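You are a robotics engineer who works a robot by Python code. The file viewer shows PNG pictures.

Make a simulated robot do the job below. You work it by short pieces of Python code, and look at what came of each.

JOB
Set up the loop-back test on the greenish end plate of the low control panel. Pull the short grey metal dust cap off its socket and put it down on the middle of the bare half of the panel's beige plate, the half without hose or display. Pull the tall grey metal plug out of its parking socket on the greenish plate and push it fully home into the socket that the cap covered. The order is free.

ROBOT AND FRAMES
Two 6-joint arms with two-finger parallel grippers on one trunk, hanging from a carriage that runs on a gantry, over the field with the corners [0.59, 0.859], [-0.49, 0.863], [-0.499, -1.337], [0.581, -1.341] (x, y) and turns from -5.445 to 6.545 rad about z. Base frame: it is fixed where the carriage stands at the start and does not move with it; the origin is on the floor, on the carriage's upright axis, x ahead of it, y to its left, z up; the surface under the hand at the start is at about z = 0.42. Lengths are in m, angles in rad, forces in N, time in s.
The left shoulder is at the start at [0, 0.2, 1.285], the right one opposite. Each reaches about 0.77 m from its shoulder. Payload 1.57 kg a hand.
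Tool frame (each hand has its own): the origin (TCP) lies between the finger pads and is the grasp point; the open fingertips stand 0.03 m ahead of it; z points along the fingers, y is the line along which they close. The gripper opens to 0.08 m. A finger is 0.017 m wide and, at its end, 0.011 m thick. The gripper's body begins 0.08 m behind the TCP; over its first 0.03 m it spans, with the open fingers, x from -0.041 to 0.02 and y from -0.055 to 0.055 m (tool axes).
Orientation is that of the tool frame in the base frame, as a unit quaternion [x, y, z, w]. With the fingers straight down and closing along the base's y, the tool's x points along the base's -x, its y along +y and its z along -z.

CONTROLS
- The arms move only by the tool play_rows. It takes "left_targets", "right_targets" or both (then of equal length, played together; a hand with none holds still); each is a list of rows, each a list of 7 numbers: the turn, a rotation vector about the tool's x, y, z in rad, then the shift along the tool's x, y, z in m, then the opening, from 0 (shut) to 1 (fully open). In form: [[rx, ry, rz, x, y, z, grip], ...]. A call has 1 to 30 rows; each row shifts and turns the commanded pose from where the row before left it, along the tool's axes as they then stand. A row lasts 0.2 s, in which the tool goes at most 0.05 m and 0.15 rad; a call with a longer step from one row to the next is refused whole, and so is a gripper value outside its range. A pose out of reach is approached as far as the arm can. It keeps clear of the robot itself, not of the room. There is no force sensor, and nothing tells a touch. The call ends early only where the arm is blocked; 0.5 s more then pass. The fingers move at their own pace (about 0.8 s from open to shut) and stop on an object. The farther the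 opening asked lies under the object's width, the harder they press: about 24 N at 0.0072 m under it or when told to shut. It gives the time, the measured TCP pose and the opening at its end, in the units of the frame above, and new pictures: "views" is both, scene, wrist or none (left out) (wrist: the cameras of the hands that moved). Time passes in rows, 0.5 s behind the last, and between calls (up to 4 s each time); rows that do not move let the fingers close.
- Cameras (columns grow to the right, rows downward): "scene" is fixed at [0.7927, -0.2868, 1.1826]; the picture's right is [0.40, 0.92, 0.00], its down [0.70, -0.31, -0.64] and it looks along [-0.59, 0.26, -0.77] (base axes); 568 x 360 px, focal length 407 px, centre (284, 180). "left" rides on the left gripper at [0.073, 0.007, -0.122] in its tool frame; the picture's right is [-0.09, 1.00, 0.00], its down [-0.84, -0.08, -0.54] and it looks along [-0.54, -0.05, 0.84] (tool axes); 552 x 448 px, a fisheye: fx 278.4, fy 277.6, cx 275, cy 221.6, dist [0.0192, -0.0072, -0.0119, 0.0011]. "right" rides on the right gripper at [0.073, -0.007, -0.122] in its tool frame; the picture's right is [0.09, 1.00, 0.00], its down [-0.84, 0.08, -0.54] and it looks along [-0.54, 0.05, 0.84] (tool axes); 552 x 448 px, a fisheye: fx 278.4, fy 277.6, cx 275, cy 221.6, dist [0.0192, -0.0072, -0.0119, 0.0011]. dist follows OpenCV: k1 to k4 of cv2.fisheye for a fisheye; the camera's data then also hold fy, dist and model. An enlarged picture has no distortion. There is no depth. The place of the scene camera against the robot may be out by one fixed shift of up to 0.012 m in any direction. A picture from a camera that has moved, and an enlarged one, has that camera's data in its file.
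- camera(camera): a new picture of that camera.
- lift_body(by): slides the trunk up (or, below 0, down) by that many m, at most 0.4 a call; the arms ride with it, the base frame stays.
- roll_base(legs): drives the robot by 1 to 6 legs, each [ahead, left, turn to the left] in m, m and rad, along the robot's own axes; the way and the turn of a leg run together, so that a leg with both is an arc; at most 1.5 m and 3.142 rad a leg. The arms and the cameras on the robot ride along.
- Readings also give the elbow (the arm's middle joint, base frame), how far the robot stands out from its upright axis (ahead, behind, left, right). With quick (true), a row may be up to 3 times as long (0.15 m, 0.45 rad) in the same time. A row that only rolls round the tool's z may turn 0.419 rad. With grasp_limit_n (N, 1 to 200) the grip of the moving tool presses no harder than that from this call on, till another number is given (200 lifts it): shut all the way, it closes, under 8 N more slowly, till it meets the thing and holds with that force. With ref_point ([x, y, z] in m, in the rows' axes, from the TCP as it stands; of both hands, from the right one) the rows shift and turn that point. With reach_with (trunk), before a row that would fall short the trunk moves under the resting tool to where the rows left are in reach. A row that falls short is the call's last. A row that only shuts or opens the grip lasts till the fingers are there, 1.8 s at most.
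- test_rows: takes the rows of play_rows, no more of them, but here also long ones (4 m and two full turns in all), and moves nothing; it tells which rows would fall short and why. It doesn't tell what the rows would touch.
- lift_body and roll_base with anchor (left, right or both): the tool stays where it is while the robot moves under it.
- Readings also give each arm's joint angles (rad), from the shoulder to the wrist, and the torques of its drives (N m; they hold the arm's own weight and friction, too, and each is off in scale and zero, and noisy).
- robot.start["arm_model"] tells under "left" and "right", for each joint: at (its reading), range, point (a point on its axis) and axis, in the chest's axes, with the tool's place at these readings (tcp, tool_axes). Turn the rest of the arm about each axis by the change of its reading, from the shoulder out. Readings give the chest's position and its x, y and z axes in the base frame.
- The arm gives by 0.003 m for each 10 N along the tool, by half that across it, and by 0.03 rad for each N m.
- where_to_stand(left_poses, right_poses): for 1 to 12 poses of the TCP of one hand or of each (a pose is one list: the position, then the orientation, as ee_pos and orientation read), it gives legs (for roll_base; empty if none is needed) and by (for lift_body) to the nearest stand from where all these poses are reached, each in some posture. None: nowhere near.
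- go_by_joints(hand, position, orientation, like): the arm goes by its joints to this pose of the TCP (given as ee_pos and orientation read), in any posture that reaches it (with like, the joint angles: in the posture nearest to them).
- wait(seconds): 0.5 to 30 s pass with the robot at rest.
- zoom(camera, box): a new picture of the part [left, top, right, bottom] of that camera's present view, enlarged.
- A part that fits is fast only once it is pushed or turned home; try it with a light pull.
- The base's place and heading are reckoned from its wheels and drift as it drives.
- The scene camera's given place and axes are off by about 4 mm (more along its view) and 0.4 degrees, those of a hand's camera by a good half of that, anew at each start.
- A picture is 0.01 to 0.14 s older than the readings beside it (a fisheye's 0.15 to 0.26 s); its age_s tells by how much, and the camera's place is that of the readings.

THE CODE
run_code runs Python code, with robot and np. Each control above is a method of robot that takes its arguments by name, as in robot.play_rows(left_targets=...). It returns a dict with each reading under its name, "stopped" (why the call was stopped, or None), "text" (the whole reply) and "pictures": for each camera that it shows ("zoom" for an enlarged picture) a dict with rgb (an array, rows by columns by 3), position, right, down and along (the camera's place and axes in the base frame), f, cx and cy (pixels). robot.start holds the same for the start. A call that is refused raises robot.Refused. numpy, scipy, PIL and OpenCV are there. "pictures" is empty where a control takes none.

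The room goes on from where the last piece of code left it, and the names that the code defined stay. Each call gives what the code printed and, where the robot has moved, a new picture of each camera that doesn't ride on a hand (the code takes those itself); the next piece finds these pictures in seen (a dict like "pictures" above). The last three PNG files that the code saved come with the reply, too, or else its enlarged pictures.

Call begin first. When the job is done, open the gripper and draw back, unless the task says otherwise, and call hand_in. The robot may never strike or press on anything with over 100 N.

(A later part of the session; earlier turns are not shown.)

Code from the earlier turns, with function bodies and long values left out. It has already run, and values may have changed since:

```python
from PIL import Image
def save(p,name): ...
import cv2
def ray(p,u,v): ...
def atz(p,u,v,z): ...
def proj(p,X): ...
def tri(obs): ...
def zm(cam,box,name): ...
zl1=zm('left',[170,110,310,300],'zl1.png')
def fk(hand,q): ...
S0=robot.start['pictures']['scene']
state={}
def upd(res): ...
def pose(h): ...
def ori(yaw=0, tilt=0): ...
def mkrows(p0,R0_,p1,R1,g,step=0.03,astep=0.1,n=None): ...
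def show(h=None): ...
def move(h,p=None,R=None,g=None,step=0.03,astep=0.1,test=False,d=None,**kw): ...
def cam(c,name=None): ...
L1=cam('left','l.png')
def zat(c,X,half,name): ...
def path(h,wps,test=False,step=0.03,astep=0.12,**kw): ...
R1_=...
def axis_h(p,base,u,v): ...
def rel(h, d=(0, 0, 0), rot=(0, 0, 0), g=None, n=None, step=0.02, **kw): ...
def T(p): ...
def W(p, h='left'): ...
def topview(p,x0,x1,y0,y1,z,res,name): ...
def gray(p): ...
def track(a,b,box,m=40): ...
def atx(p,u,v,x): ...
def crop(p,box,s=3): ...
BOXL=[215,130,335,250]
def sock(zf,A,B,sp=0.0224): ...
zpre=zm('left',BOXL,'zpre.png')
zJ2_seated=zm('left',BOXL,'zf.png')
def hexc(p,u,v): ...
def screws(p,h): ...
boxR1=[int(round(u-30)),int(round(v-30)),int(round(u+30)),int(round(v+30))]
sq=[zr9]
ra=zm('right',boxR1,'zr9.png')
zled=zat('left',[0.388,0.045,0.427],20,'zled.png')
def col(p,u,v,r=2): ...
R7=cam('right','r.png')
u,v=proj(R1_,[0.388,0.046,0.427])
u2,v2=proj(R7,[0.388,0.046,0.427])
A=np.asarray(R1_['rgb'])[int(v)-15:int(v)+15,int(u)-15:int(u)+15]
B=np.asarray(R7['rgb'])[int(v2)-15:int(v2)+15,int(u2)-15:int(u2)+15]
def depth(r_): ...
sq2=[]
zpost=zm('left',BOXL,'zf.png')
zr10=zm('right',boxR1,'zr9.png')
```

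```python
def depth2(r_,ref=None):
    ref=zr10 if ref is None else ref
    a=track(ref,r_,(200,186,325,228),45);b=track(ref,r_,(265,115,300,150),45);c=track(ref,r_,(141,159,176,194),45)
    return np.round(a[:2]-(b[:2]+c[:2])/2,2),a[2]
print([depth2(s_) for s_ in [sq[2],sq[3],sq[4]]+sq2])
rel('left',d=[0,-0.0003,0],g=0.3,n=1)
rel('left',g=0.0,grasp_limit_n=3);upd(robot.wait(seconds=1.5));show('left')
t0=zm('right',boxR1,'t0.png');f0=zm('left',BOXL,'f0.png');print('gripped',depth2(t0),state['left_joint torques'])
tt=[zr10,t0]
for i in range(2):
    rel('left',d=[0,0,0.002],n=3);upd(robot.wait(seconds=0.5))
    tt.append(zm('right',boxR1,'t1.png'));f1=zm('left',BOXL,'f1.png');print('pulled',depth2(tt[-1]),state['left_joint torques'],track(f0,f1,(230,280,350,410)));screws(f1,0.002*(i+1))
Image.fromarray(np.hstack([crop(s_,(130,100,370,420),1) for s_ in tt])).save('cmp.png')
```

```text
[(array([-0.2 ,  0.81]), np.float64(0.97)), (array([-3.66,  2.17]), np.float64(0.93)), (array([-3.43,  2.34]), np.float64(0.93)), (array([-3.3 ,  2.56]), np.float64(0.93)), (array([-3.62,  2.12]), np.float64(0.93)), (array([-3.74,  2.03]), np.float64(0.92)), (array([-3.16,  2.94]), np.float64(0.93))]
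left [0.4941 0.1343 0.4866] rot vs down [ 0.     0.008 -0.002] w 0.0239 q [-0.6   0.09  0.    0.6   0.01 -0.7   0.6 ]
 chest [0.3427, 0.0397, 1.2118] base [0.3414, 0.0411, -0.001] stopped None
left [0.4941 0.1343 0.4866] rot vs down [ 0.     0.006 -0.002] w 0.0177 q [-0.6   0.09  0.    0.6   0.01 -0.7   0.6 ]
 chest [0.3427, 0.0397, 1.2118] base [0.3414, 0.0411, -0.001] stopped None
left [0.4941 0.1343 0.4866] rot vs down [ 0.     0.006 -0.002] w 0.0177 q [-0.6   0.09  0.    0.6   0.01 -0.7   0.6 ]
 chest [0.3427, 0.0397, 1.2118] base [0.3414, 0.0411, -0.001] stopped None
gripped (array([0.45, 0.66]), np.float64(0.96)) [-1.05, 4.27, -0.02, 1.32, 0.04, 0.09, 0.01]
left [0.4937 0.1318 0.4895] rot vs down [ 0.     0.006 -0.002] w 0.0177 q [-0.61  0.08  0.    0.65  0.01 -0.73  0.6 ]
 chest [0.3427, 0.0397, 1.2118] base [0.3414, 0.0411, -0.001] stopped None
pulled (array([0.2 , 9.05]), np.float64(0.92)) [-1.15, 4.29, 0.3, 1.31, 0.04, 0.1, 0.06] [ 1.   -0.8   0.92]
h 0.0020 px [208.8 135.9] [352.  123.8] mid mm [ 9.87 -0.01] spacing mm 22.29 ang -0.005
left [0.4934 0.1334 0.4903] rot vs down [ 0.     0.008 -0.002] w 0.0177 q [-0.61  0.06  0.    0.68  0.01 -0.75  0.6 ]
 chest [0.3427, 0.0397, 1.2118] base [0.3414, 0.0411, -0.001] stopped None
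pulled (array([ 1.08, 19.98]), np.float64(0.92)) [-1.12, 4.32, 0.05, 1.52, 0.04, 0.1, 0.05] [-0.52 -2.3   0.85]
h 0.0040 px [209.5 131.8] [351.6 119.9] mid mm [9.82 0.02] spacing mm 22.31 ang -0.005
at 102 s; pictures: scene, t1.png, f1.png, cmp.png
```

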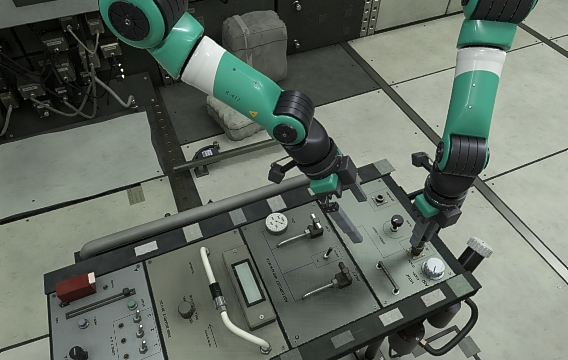

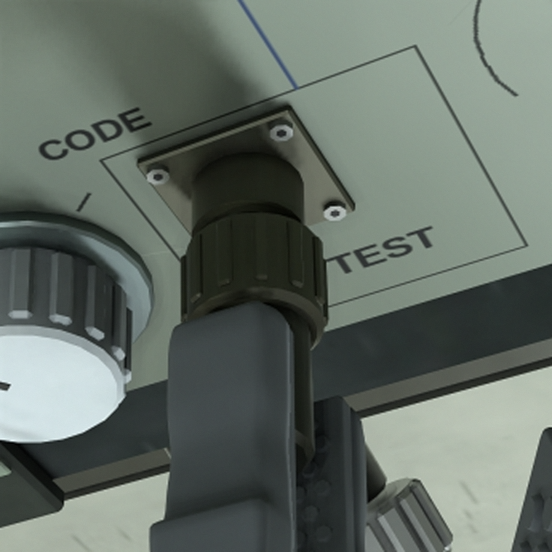

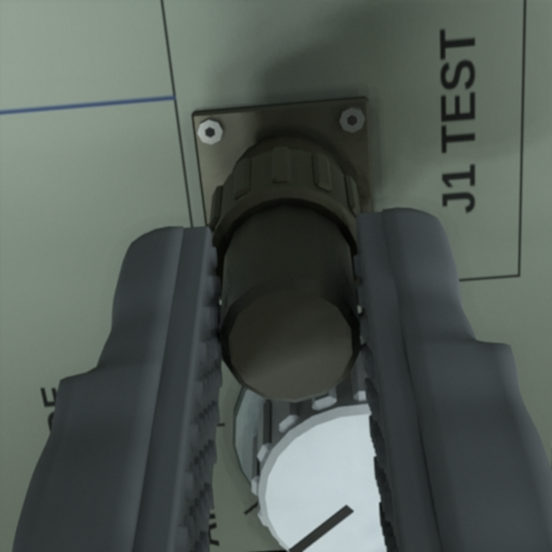

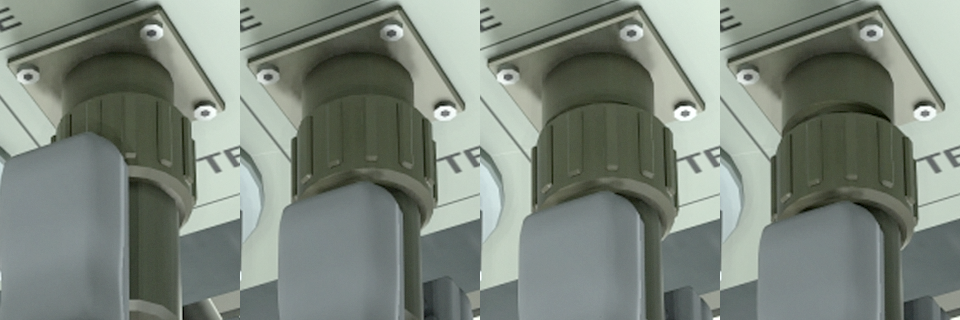

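```python
rel('left',d=[0.0012,0,0],n=2)
rel('left',g=0.0,grasp_limit_n=200);upd(robot.wait(seconds=0.7));show('left')
f0=zm('left',BOXL,'f0.png');screws(f0,0.004);print('plug in hand vs parked grasp',track(zJ2_seated,f0,(230,150,340,215)),track(zJ2_seated,f0,(230,280,350,410)))
tt=[]
for dz,h in ((0.002,0.002),(0.002,0),(0.0015,0),(0.0015,0)):
    rel('left',d=[0,0,-dz],n=3);upd(robot.wait(seconds=0.5))
    f1=zm('left',BOXL,'f1.png');screws(f1,h)
    tt.append(zm('right',boxR1,'t1.png'));print('  ring',depth2(tt[-1]),state['left_joint torques'],'in hand',track(f0,f1,(230,150,340,215)))
Image.fromarray(np.hstack([crop(s_,(130,100,370,420),1) for s_ in tt])).save('cmp.png')
```

```text
left [0.4947 0.1338 0.4916] rot vs down [-0.002  0.008 -0.002] w 0.0177 q [-0.6   0.07  0.    0.68  0.01 -0.75  0.59]
 chest [0.3427, 0.0397, 1.2118] base [0.3414, 0.0411, -0.001] stopped None
left [0.4947 0.1338 0.4915] rot vs down [-0.002  0.008 -0.002] w 0.0168 q [-0.6   0.07  0.    0.67  0.01 -0.75  0.59]
 chest [0.3427, 0.0397, 1.2118] base [0.3414, 0.0411, -0.001] stopped None
left [0.4947 0.1338 0.4915] rot vs down [-0.002  0.008 -0.002] w 0.0168 q [-0.6   0.07  0.    0.67  0.01 -0.75  0.59]
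 chest [0.3427, 0.0397, 1.2118] base [0.3414, 0.0411, -0.001] stopped None
h 0.0040 px [205.1 124.4] [347.7 112.3] mid mm [11.08 -0.52] spacing mm 22.33 ang -0.005
plug in hand vs parked grasp [-5.88  0.31  0.83] [-1.61 -4.39  0.79]
left [0.4954 0.1323 0.4901] rot vs down [-0.002  0.006 -0.002] w 0.0168 q [-0.6   0.07  0.    0.66  0.01 -0.74  0.59]
 chest [0.3427, 0.0397, 1.2118] base [0.3414, 0.0411, -0.001] stopped None
h 0.0020 px [204.7 126.7] [348.  114.5] mid mm [11.39 -0.49] spacing mm 22.21 ang -0.004
  ring (array([-3.73, 18.16]), np.float64(0.9)) [-1.05, 4.35, 0.08, 1.49, 0.05, 0.06, 0.04] in hand [0.29 0.21 0.98]
left [0.4942 0.133  0.4873] rot vs down [-0.002  0.008 -0.002] w 0.0168 q [-0.61  0.1   0.    0.6   0.01 -0.7   0.6 ]
 chest [0.3427, 0.0395, 1.2119] base [0.3414, 0.0411, -0.001] stopped None
h 0.0000 px [209.  133.7] [354.  121.5] mid mm [10.91  0.25] spacing mm 22.29 ang -0.005
  ring (array([-3.11,  2.44]), np.float64(0.94)) [-0.88, 3.09, 0.06, 1.2, -0.16, -0.09, -0.01] in hand [1.84 0.15 0.86]
left [0.4942 0.133  0.4873] rot vs down [ 0.     0.008 -0.002] w 0.0168 q [-0.61  0.1   0.    0.59  0.01 -0.7   0.6 ]
 chest [0.3426, 0.0398, 1.2121] base [0.3414, 0.0411, -0.001] stopped None
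h 0.0000 px [209.1 133.7] [354.1 121.5] mid mm [10.91  0.27] spacing mm 22.29 ang -0.005
  ring (array([-3.34,  2.6 ]), np.float64(0.93)) [-0.6, 3.11, 0.11, 1.04, -0.18, 0.64, 0.05] in hand [1.95 0.14 0.86]
left [0.4944 0.133  0.4869] rot vs down [-0.002  0.01  -0.002] w 0.0168 q [-0.6   0.1   0.    0.58  0.01 -0.7   0.59]
 chest [0.3425, 0.0397, 1.212] base [0.3414, 0.0411, -0.001] stopped None
h 0.0000 px [209.  134.4] [354.3 122.2] mid mm [10.79  0.27] spacing mm 22.34 ang -0.005
  ring (array([-3.02,  2.76]), np.float64(0.93)) [-0.39, 2.71, 0.19, 0.18, -0.5, 0.77, 0.1] in hand [2.17 0.91 0.86]
at 110 s; pictures: scene, f1.png, t1.png, cmp.png
```

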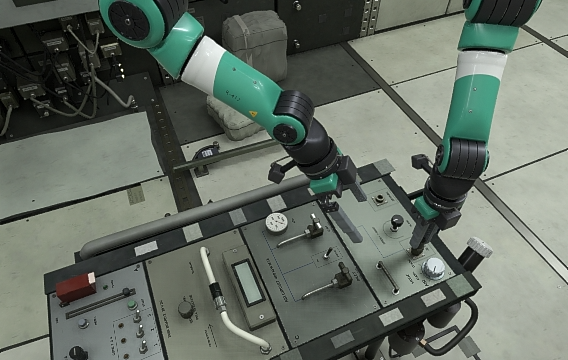

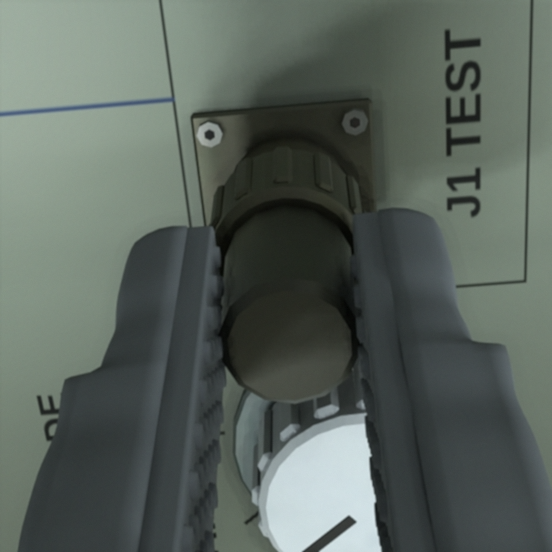

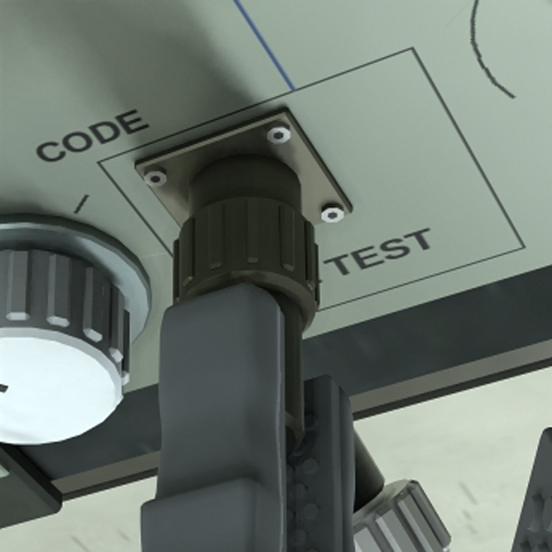

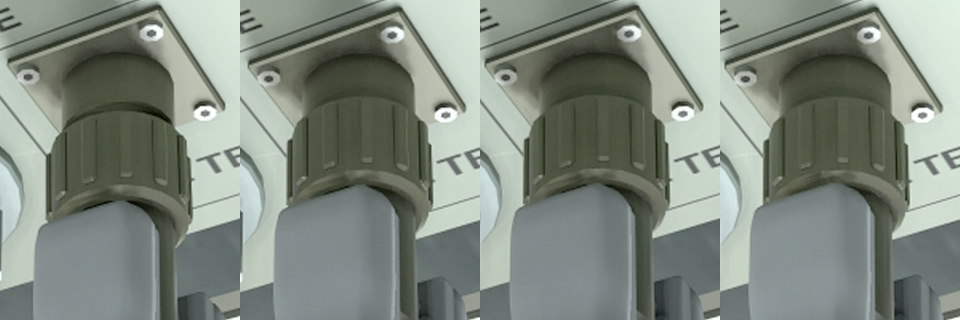

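```python
rel('left',g=0.55);upd(robot.wait(seconds=0.8))
t2=zm('right',boxR1,'t1.png');print('ring',depth2(t2),state['left_joint torques'])
rel('left',d=[0,0,0.002],n=2);upd(robot.wait(seconds=0.5))
zpost=zm('left',BOXL,'zf.png');screws(zpre,0);screws(zpost,0)
t2=zm('right',boxR1,'t1.png');print('ring',depth2(t2))
a=track(zpre,zpost,(188,112,226,150));b=track(zpre,zpost,(334,100,372,138))
print('vs parked: screws',a,b,'ring',track(zpre,zpost,(235,140,335,215)),'top',track(zpre,zpost,(225,285,350,400)))
Image.fromarray(np.hstack([crop(s_,(170,80,400,420),2) for s_ in (zpre,zpost)])).save('cmp.png')
```

```text
left [0.4946 0.1337 0.4832] rot vs down [-0.006  0.004  0.   ] w 0.0437 q [-0.6   0.12  0.    0.54  0.01 -0.66  0.59]
 chest [0.3427, 0.0397, 1.2117] base [0.3414, 0.0411, -0.001] stopped None
ring (array([-3.62,  1.24]), np.float64(0.91)) [-0.89, 4.57, 0.23, 1.23, 0.04, 0.09, 0.03]
left [0.4949 0.1322 0.4864] rot vs down [-0.008  0.004  0.   ] w 0.0437 q [-0.6   0.1   0.    0.59  0.01 -0.69  0.59]
 chest [0.3427, 0.0397, 1.2118] base [0.3414, 0.0411, -0.001] stopped None
h 0.0000 px [206.6 131.5] [352.7 119. ] mid mm [11.3 -0. ] spacing mm 22.44 ang -0.003
h 0.0000 px [203.6 133.4] [349.8 121.3] mid mm [11.02 -0.47] spacing mm 22.47 ang -0.006
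ring (array([-3.88,  1.94]), np.float64(0.95))
vs parked: screws [-3.03  1.58  0.64] [-2.87  2.22  0.98] ring [-3.83  1.86  0.9 ] top [-6.03  1.33  0.59]
at 113 s; pictures: scene, zf.png, t1.png, cmp.png
```

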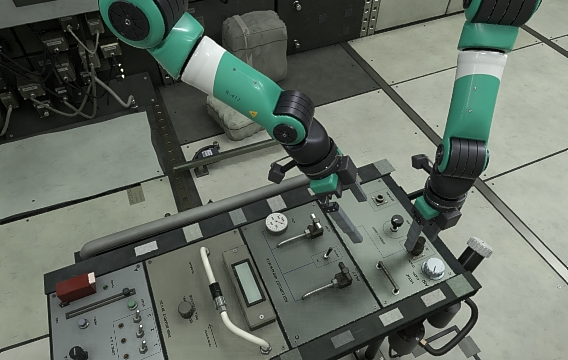

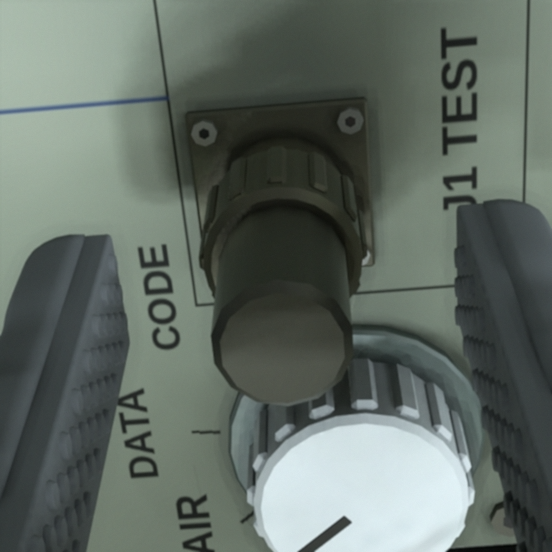

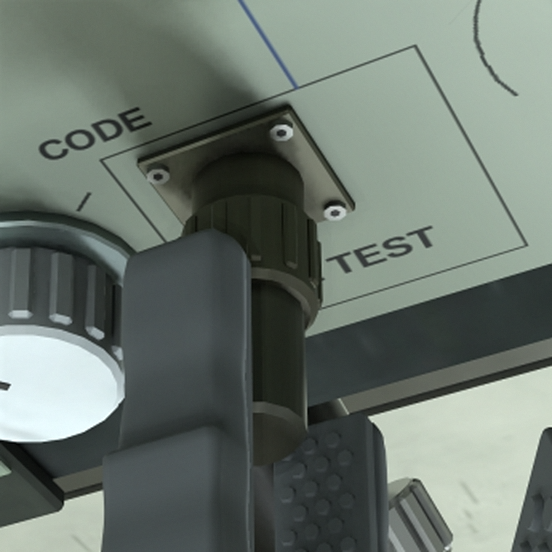

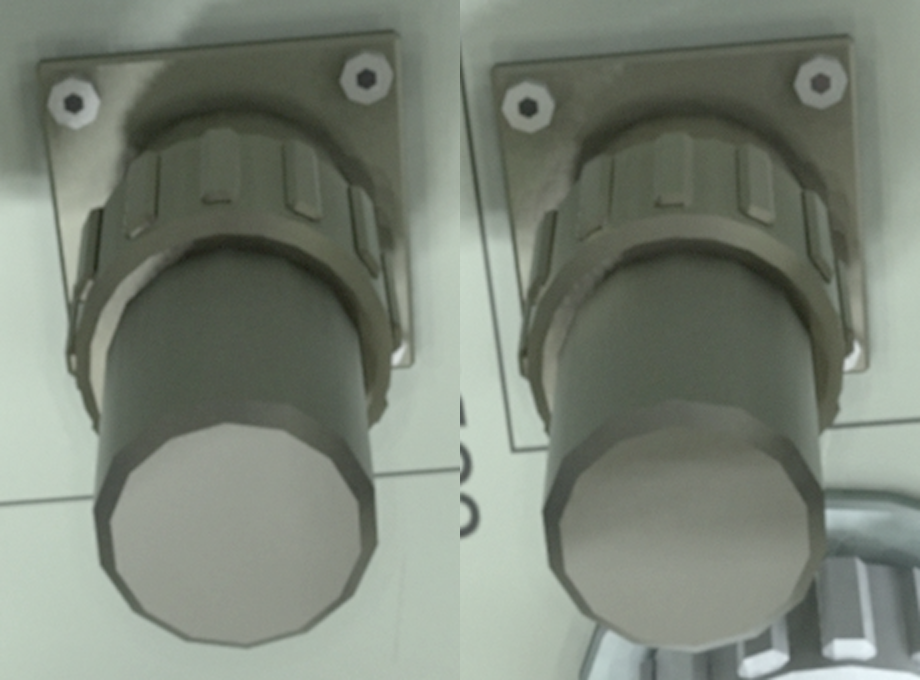

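```python
rel('left',d=[0,-0.0008,0],g=0.3,n=1);upd(robot.wait(seconds=0.6))
rel('left',g=0.0,grasp_limit_n=3);upd(robot.wait(seconds=1.5))
t0=zm('right',boxR1,'t0.png');f0=zm('left',BOXL,'f0.png');screws(f0,0);print('gripped',depth2(t0),state['left_joint torques'],state['left_width'])
tt=[t2,t0]
for i in range(2):
    rel('left',d=[0,0,0.002],n=3);upd(robot.wait(seconds=0.5))
    tt.append(zm('right',boxR1,'t1.png'));f1=zm('left',BOXL,'f1.png');print('pulled',depth2(tt[-1]),state['left_joint torques'],track(f0,f1,(230,280,350,410)));screws(f1,0.002*(i+1))
Image.fromarray(np.hstack([crop(s_,(130,100,370,420),1) for s_ in tt])).save('cmp.png')
```

```text
left [0.4934 0.1335 0.4855] rot vs down [-0.008  0.004  0.   ] w 0.0237 q [-0.61  0.1   0.    0.58  0.01 -0.68  0.6 ]
 chest [0.3427, 0.0397, 1.2118] base [0.3414, 0.0411, -0.001] stopped None
left [0.4935 0.1335 0.4855] rot vs down [-0.008  0.004  0.   ] w 0.0173 q [-0.61  0.1   0.    0.58  0.01 -0.68  0.6 ]
 chest [0.3427, 0.0397, 1.2118] base [0.3414, 0.0411, -0.001] stopped None
h 0.0000 px [209.7 134.8] [356.  122.6] mid mm [10.71  0.44] spacing mm 22.49 ang -0.006
gripped (array([-3.6 ,  2.24]), np.float64(0.93)) [-1.02, 4.62, -0.14, 1.26, 0.06, 0.1, 0.04] 0.0176
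left [0.4944 0.1329 0.4869] rot vs down [-0.008  0.004  0.   ] w 0.0177 q [-0.61  0.09  0.    0.62  0.01 -0.7   0.6 ]
 chest [0.3427, 0.0396, 1.2118] base [0.3414, 0.0411, -0.001] stopped None
pulled (array([-2.77,  2.75]), np.float64(0.93)) [-1.19, 4.57, 0.17, 1.64, 0.04, 0.02, 0.04] [ 0.21 -5.51  0.99]
h 0.0020 px [210.2 132.3] [355.1 120.3] mid mm [10.4   0.39] spacing mm 22.50 ang -0.006
left [0.4954 0.1329 0.4905] rot vs down [-0.006  0.004  0.   ] w 0.0178 q [-0.61  0.07  0.    0.65  0.01 -0.72  0.6 ]
 chest [0.3427, 0.0396, 1.2118] base [0.3414, 0.0411, -0.001] stopped None
pulled (array([-3.54,  2.18]), np.float64(0.93)) [-0.97, 4.39, 0.31, 1.96, 0.05, 0.05, 0.04] [  0.49 -10.58   0.97]
h 0.0040 px [210.9 130. ] [354.6 117.9] mid mm [10.09  0.39] spacing mm 22.54 ang -0.005
at 120 s; pictures: scene, t1.png, f1.png, cmp.png
```

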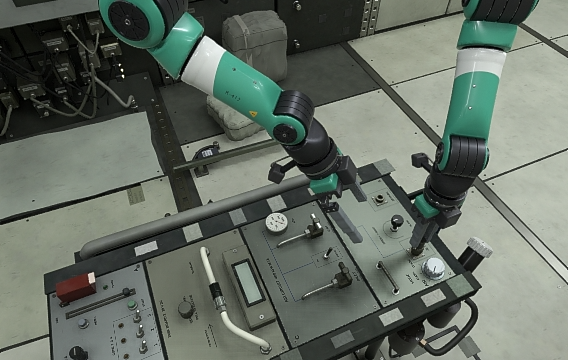

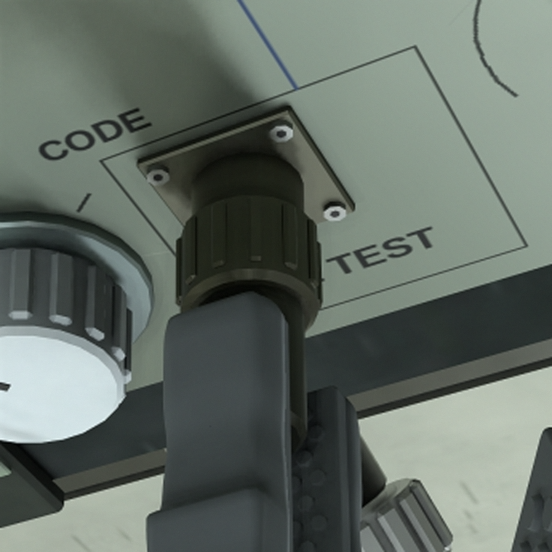

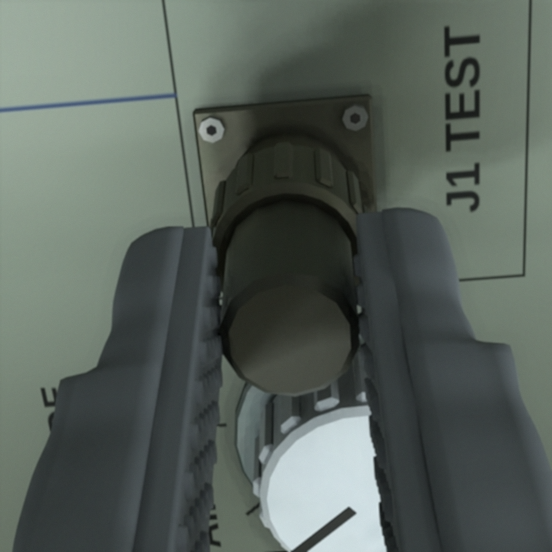

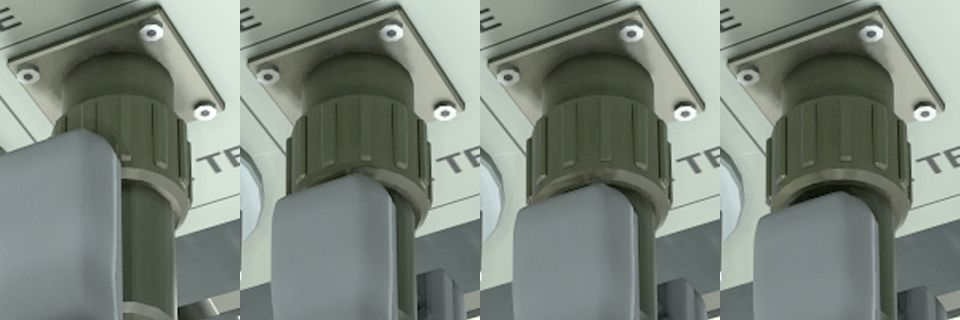

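```python
rel('left',g=0.6,grasp_limit_n=200);upd(robot.wait(seconds=0.8))
t3=zm('right',boxR1,'t1.png');print('ring',depth2(t3))
upd(robot.lift_body(by=0.095));rel('left',g=1.0)
upd(robot.roll_base(legs=[[-0.34,-0.04,0.0]]));upd(robot.wait(seconds=1.0));show()
zfin=zm('scene',[320,160,480,320],'fin1.png')
zfin2=zm('scene',[30,215,310,360],'fin2.png')
S1=cam('scene')
d=np.abs(cv2.GaussianBlur(gray(S1),(0,0),1)-cv2.GaussianBlur(gray(S0),(0,0),1))
Image.fromarray(cv2.resize(np.clip(d*4,0,255).astype(np.uint8),None,fx=1.5,fy=1.5)).save('diff.png')
```

```text
left [0.4951 0.1313 0.49  ] rot vs down [-0.008  0.004  0.   ] w 0.0478 q [-0.61  0.07  0.    0.66  0.01 -0.73  0.6 ]
 chest [0.3427, 0.0397, 1.2119] base [0.3414, 0.0411, -0.001] stopped None
ring (array([-3.66,  2.08]), np.float64(0.94))
left [0.4941 0.1335 0.5854] rot vs down [-0.008  0.004  0.   ] w 0.0797 q [-0.61  0.07  0.    0.66  0.01 -0.73  0.6 ]
 chest [0.3431, 0.0401, 1.3063] base [0.3414, 0.0411, -0.001] stopped None
left [0.1525 0.0911 0.5854] rot vs down [-0.008  0.004 -0.002] w 0.0797 q [-0.61  0.07  0.    0.66  0.01 -0.73  0.6 ]
right [ 0.1051 -0.0548  0.6878] rot vs down [ 0.2627 -0.5044  0.9205] w 0.0799 q [-0.93 -0.52  0.    1.56  0.03 -0.49 -0.04]
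 chest [0.0004, -0.0009, 1.3072] base [0.0018, 0.0011, -0.002] stopped None
at 127 s; pictures: scene, fin1.png, fin2.png, diff.png
```

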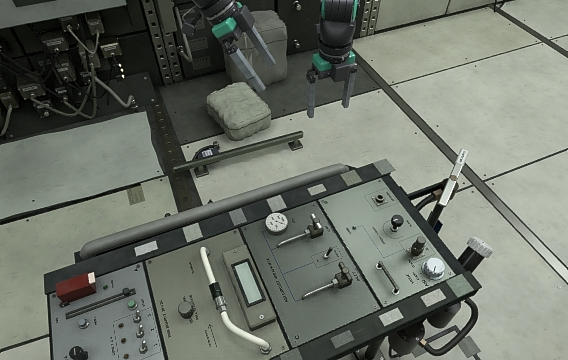

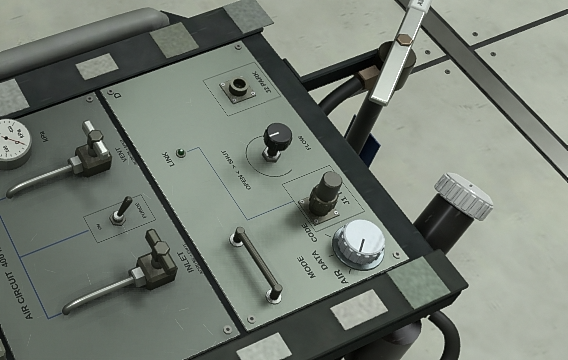

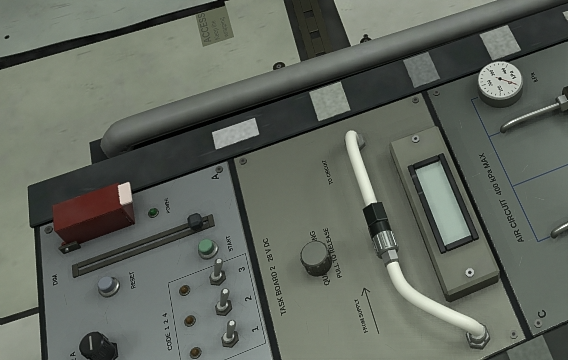

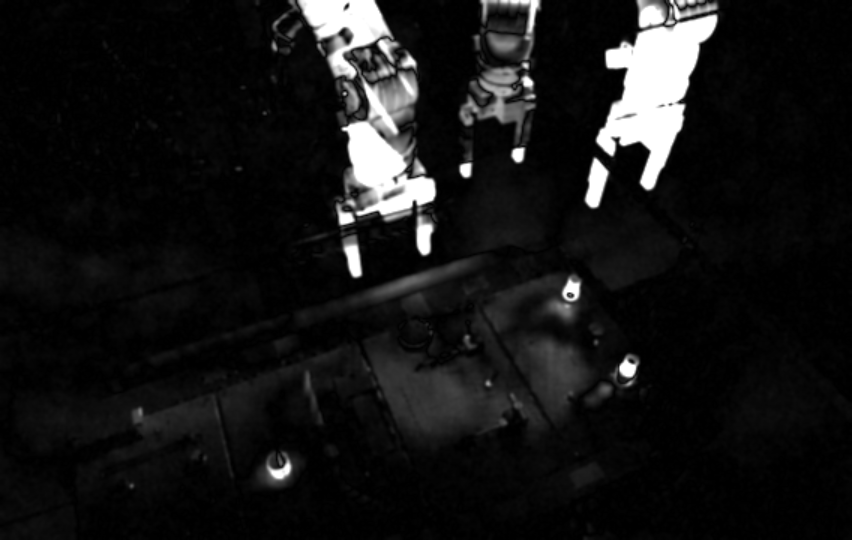

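Request:
hand_in()

```text
Handed in.
```

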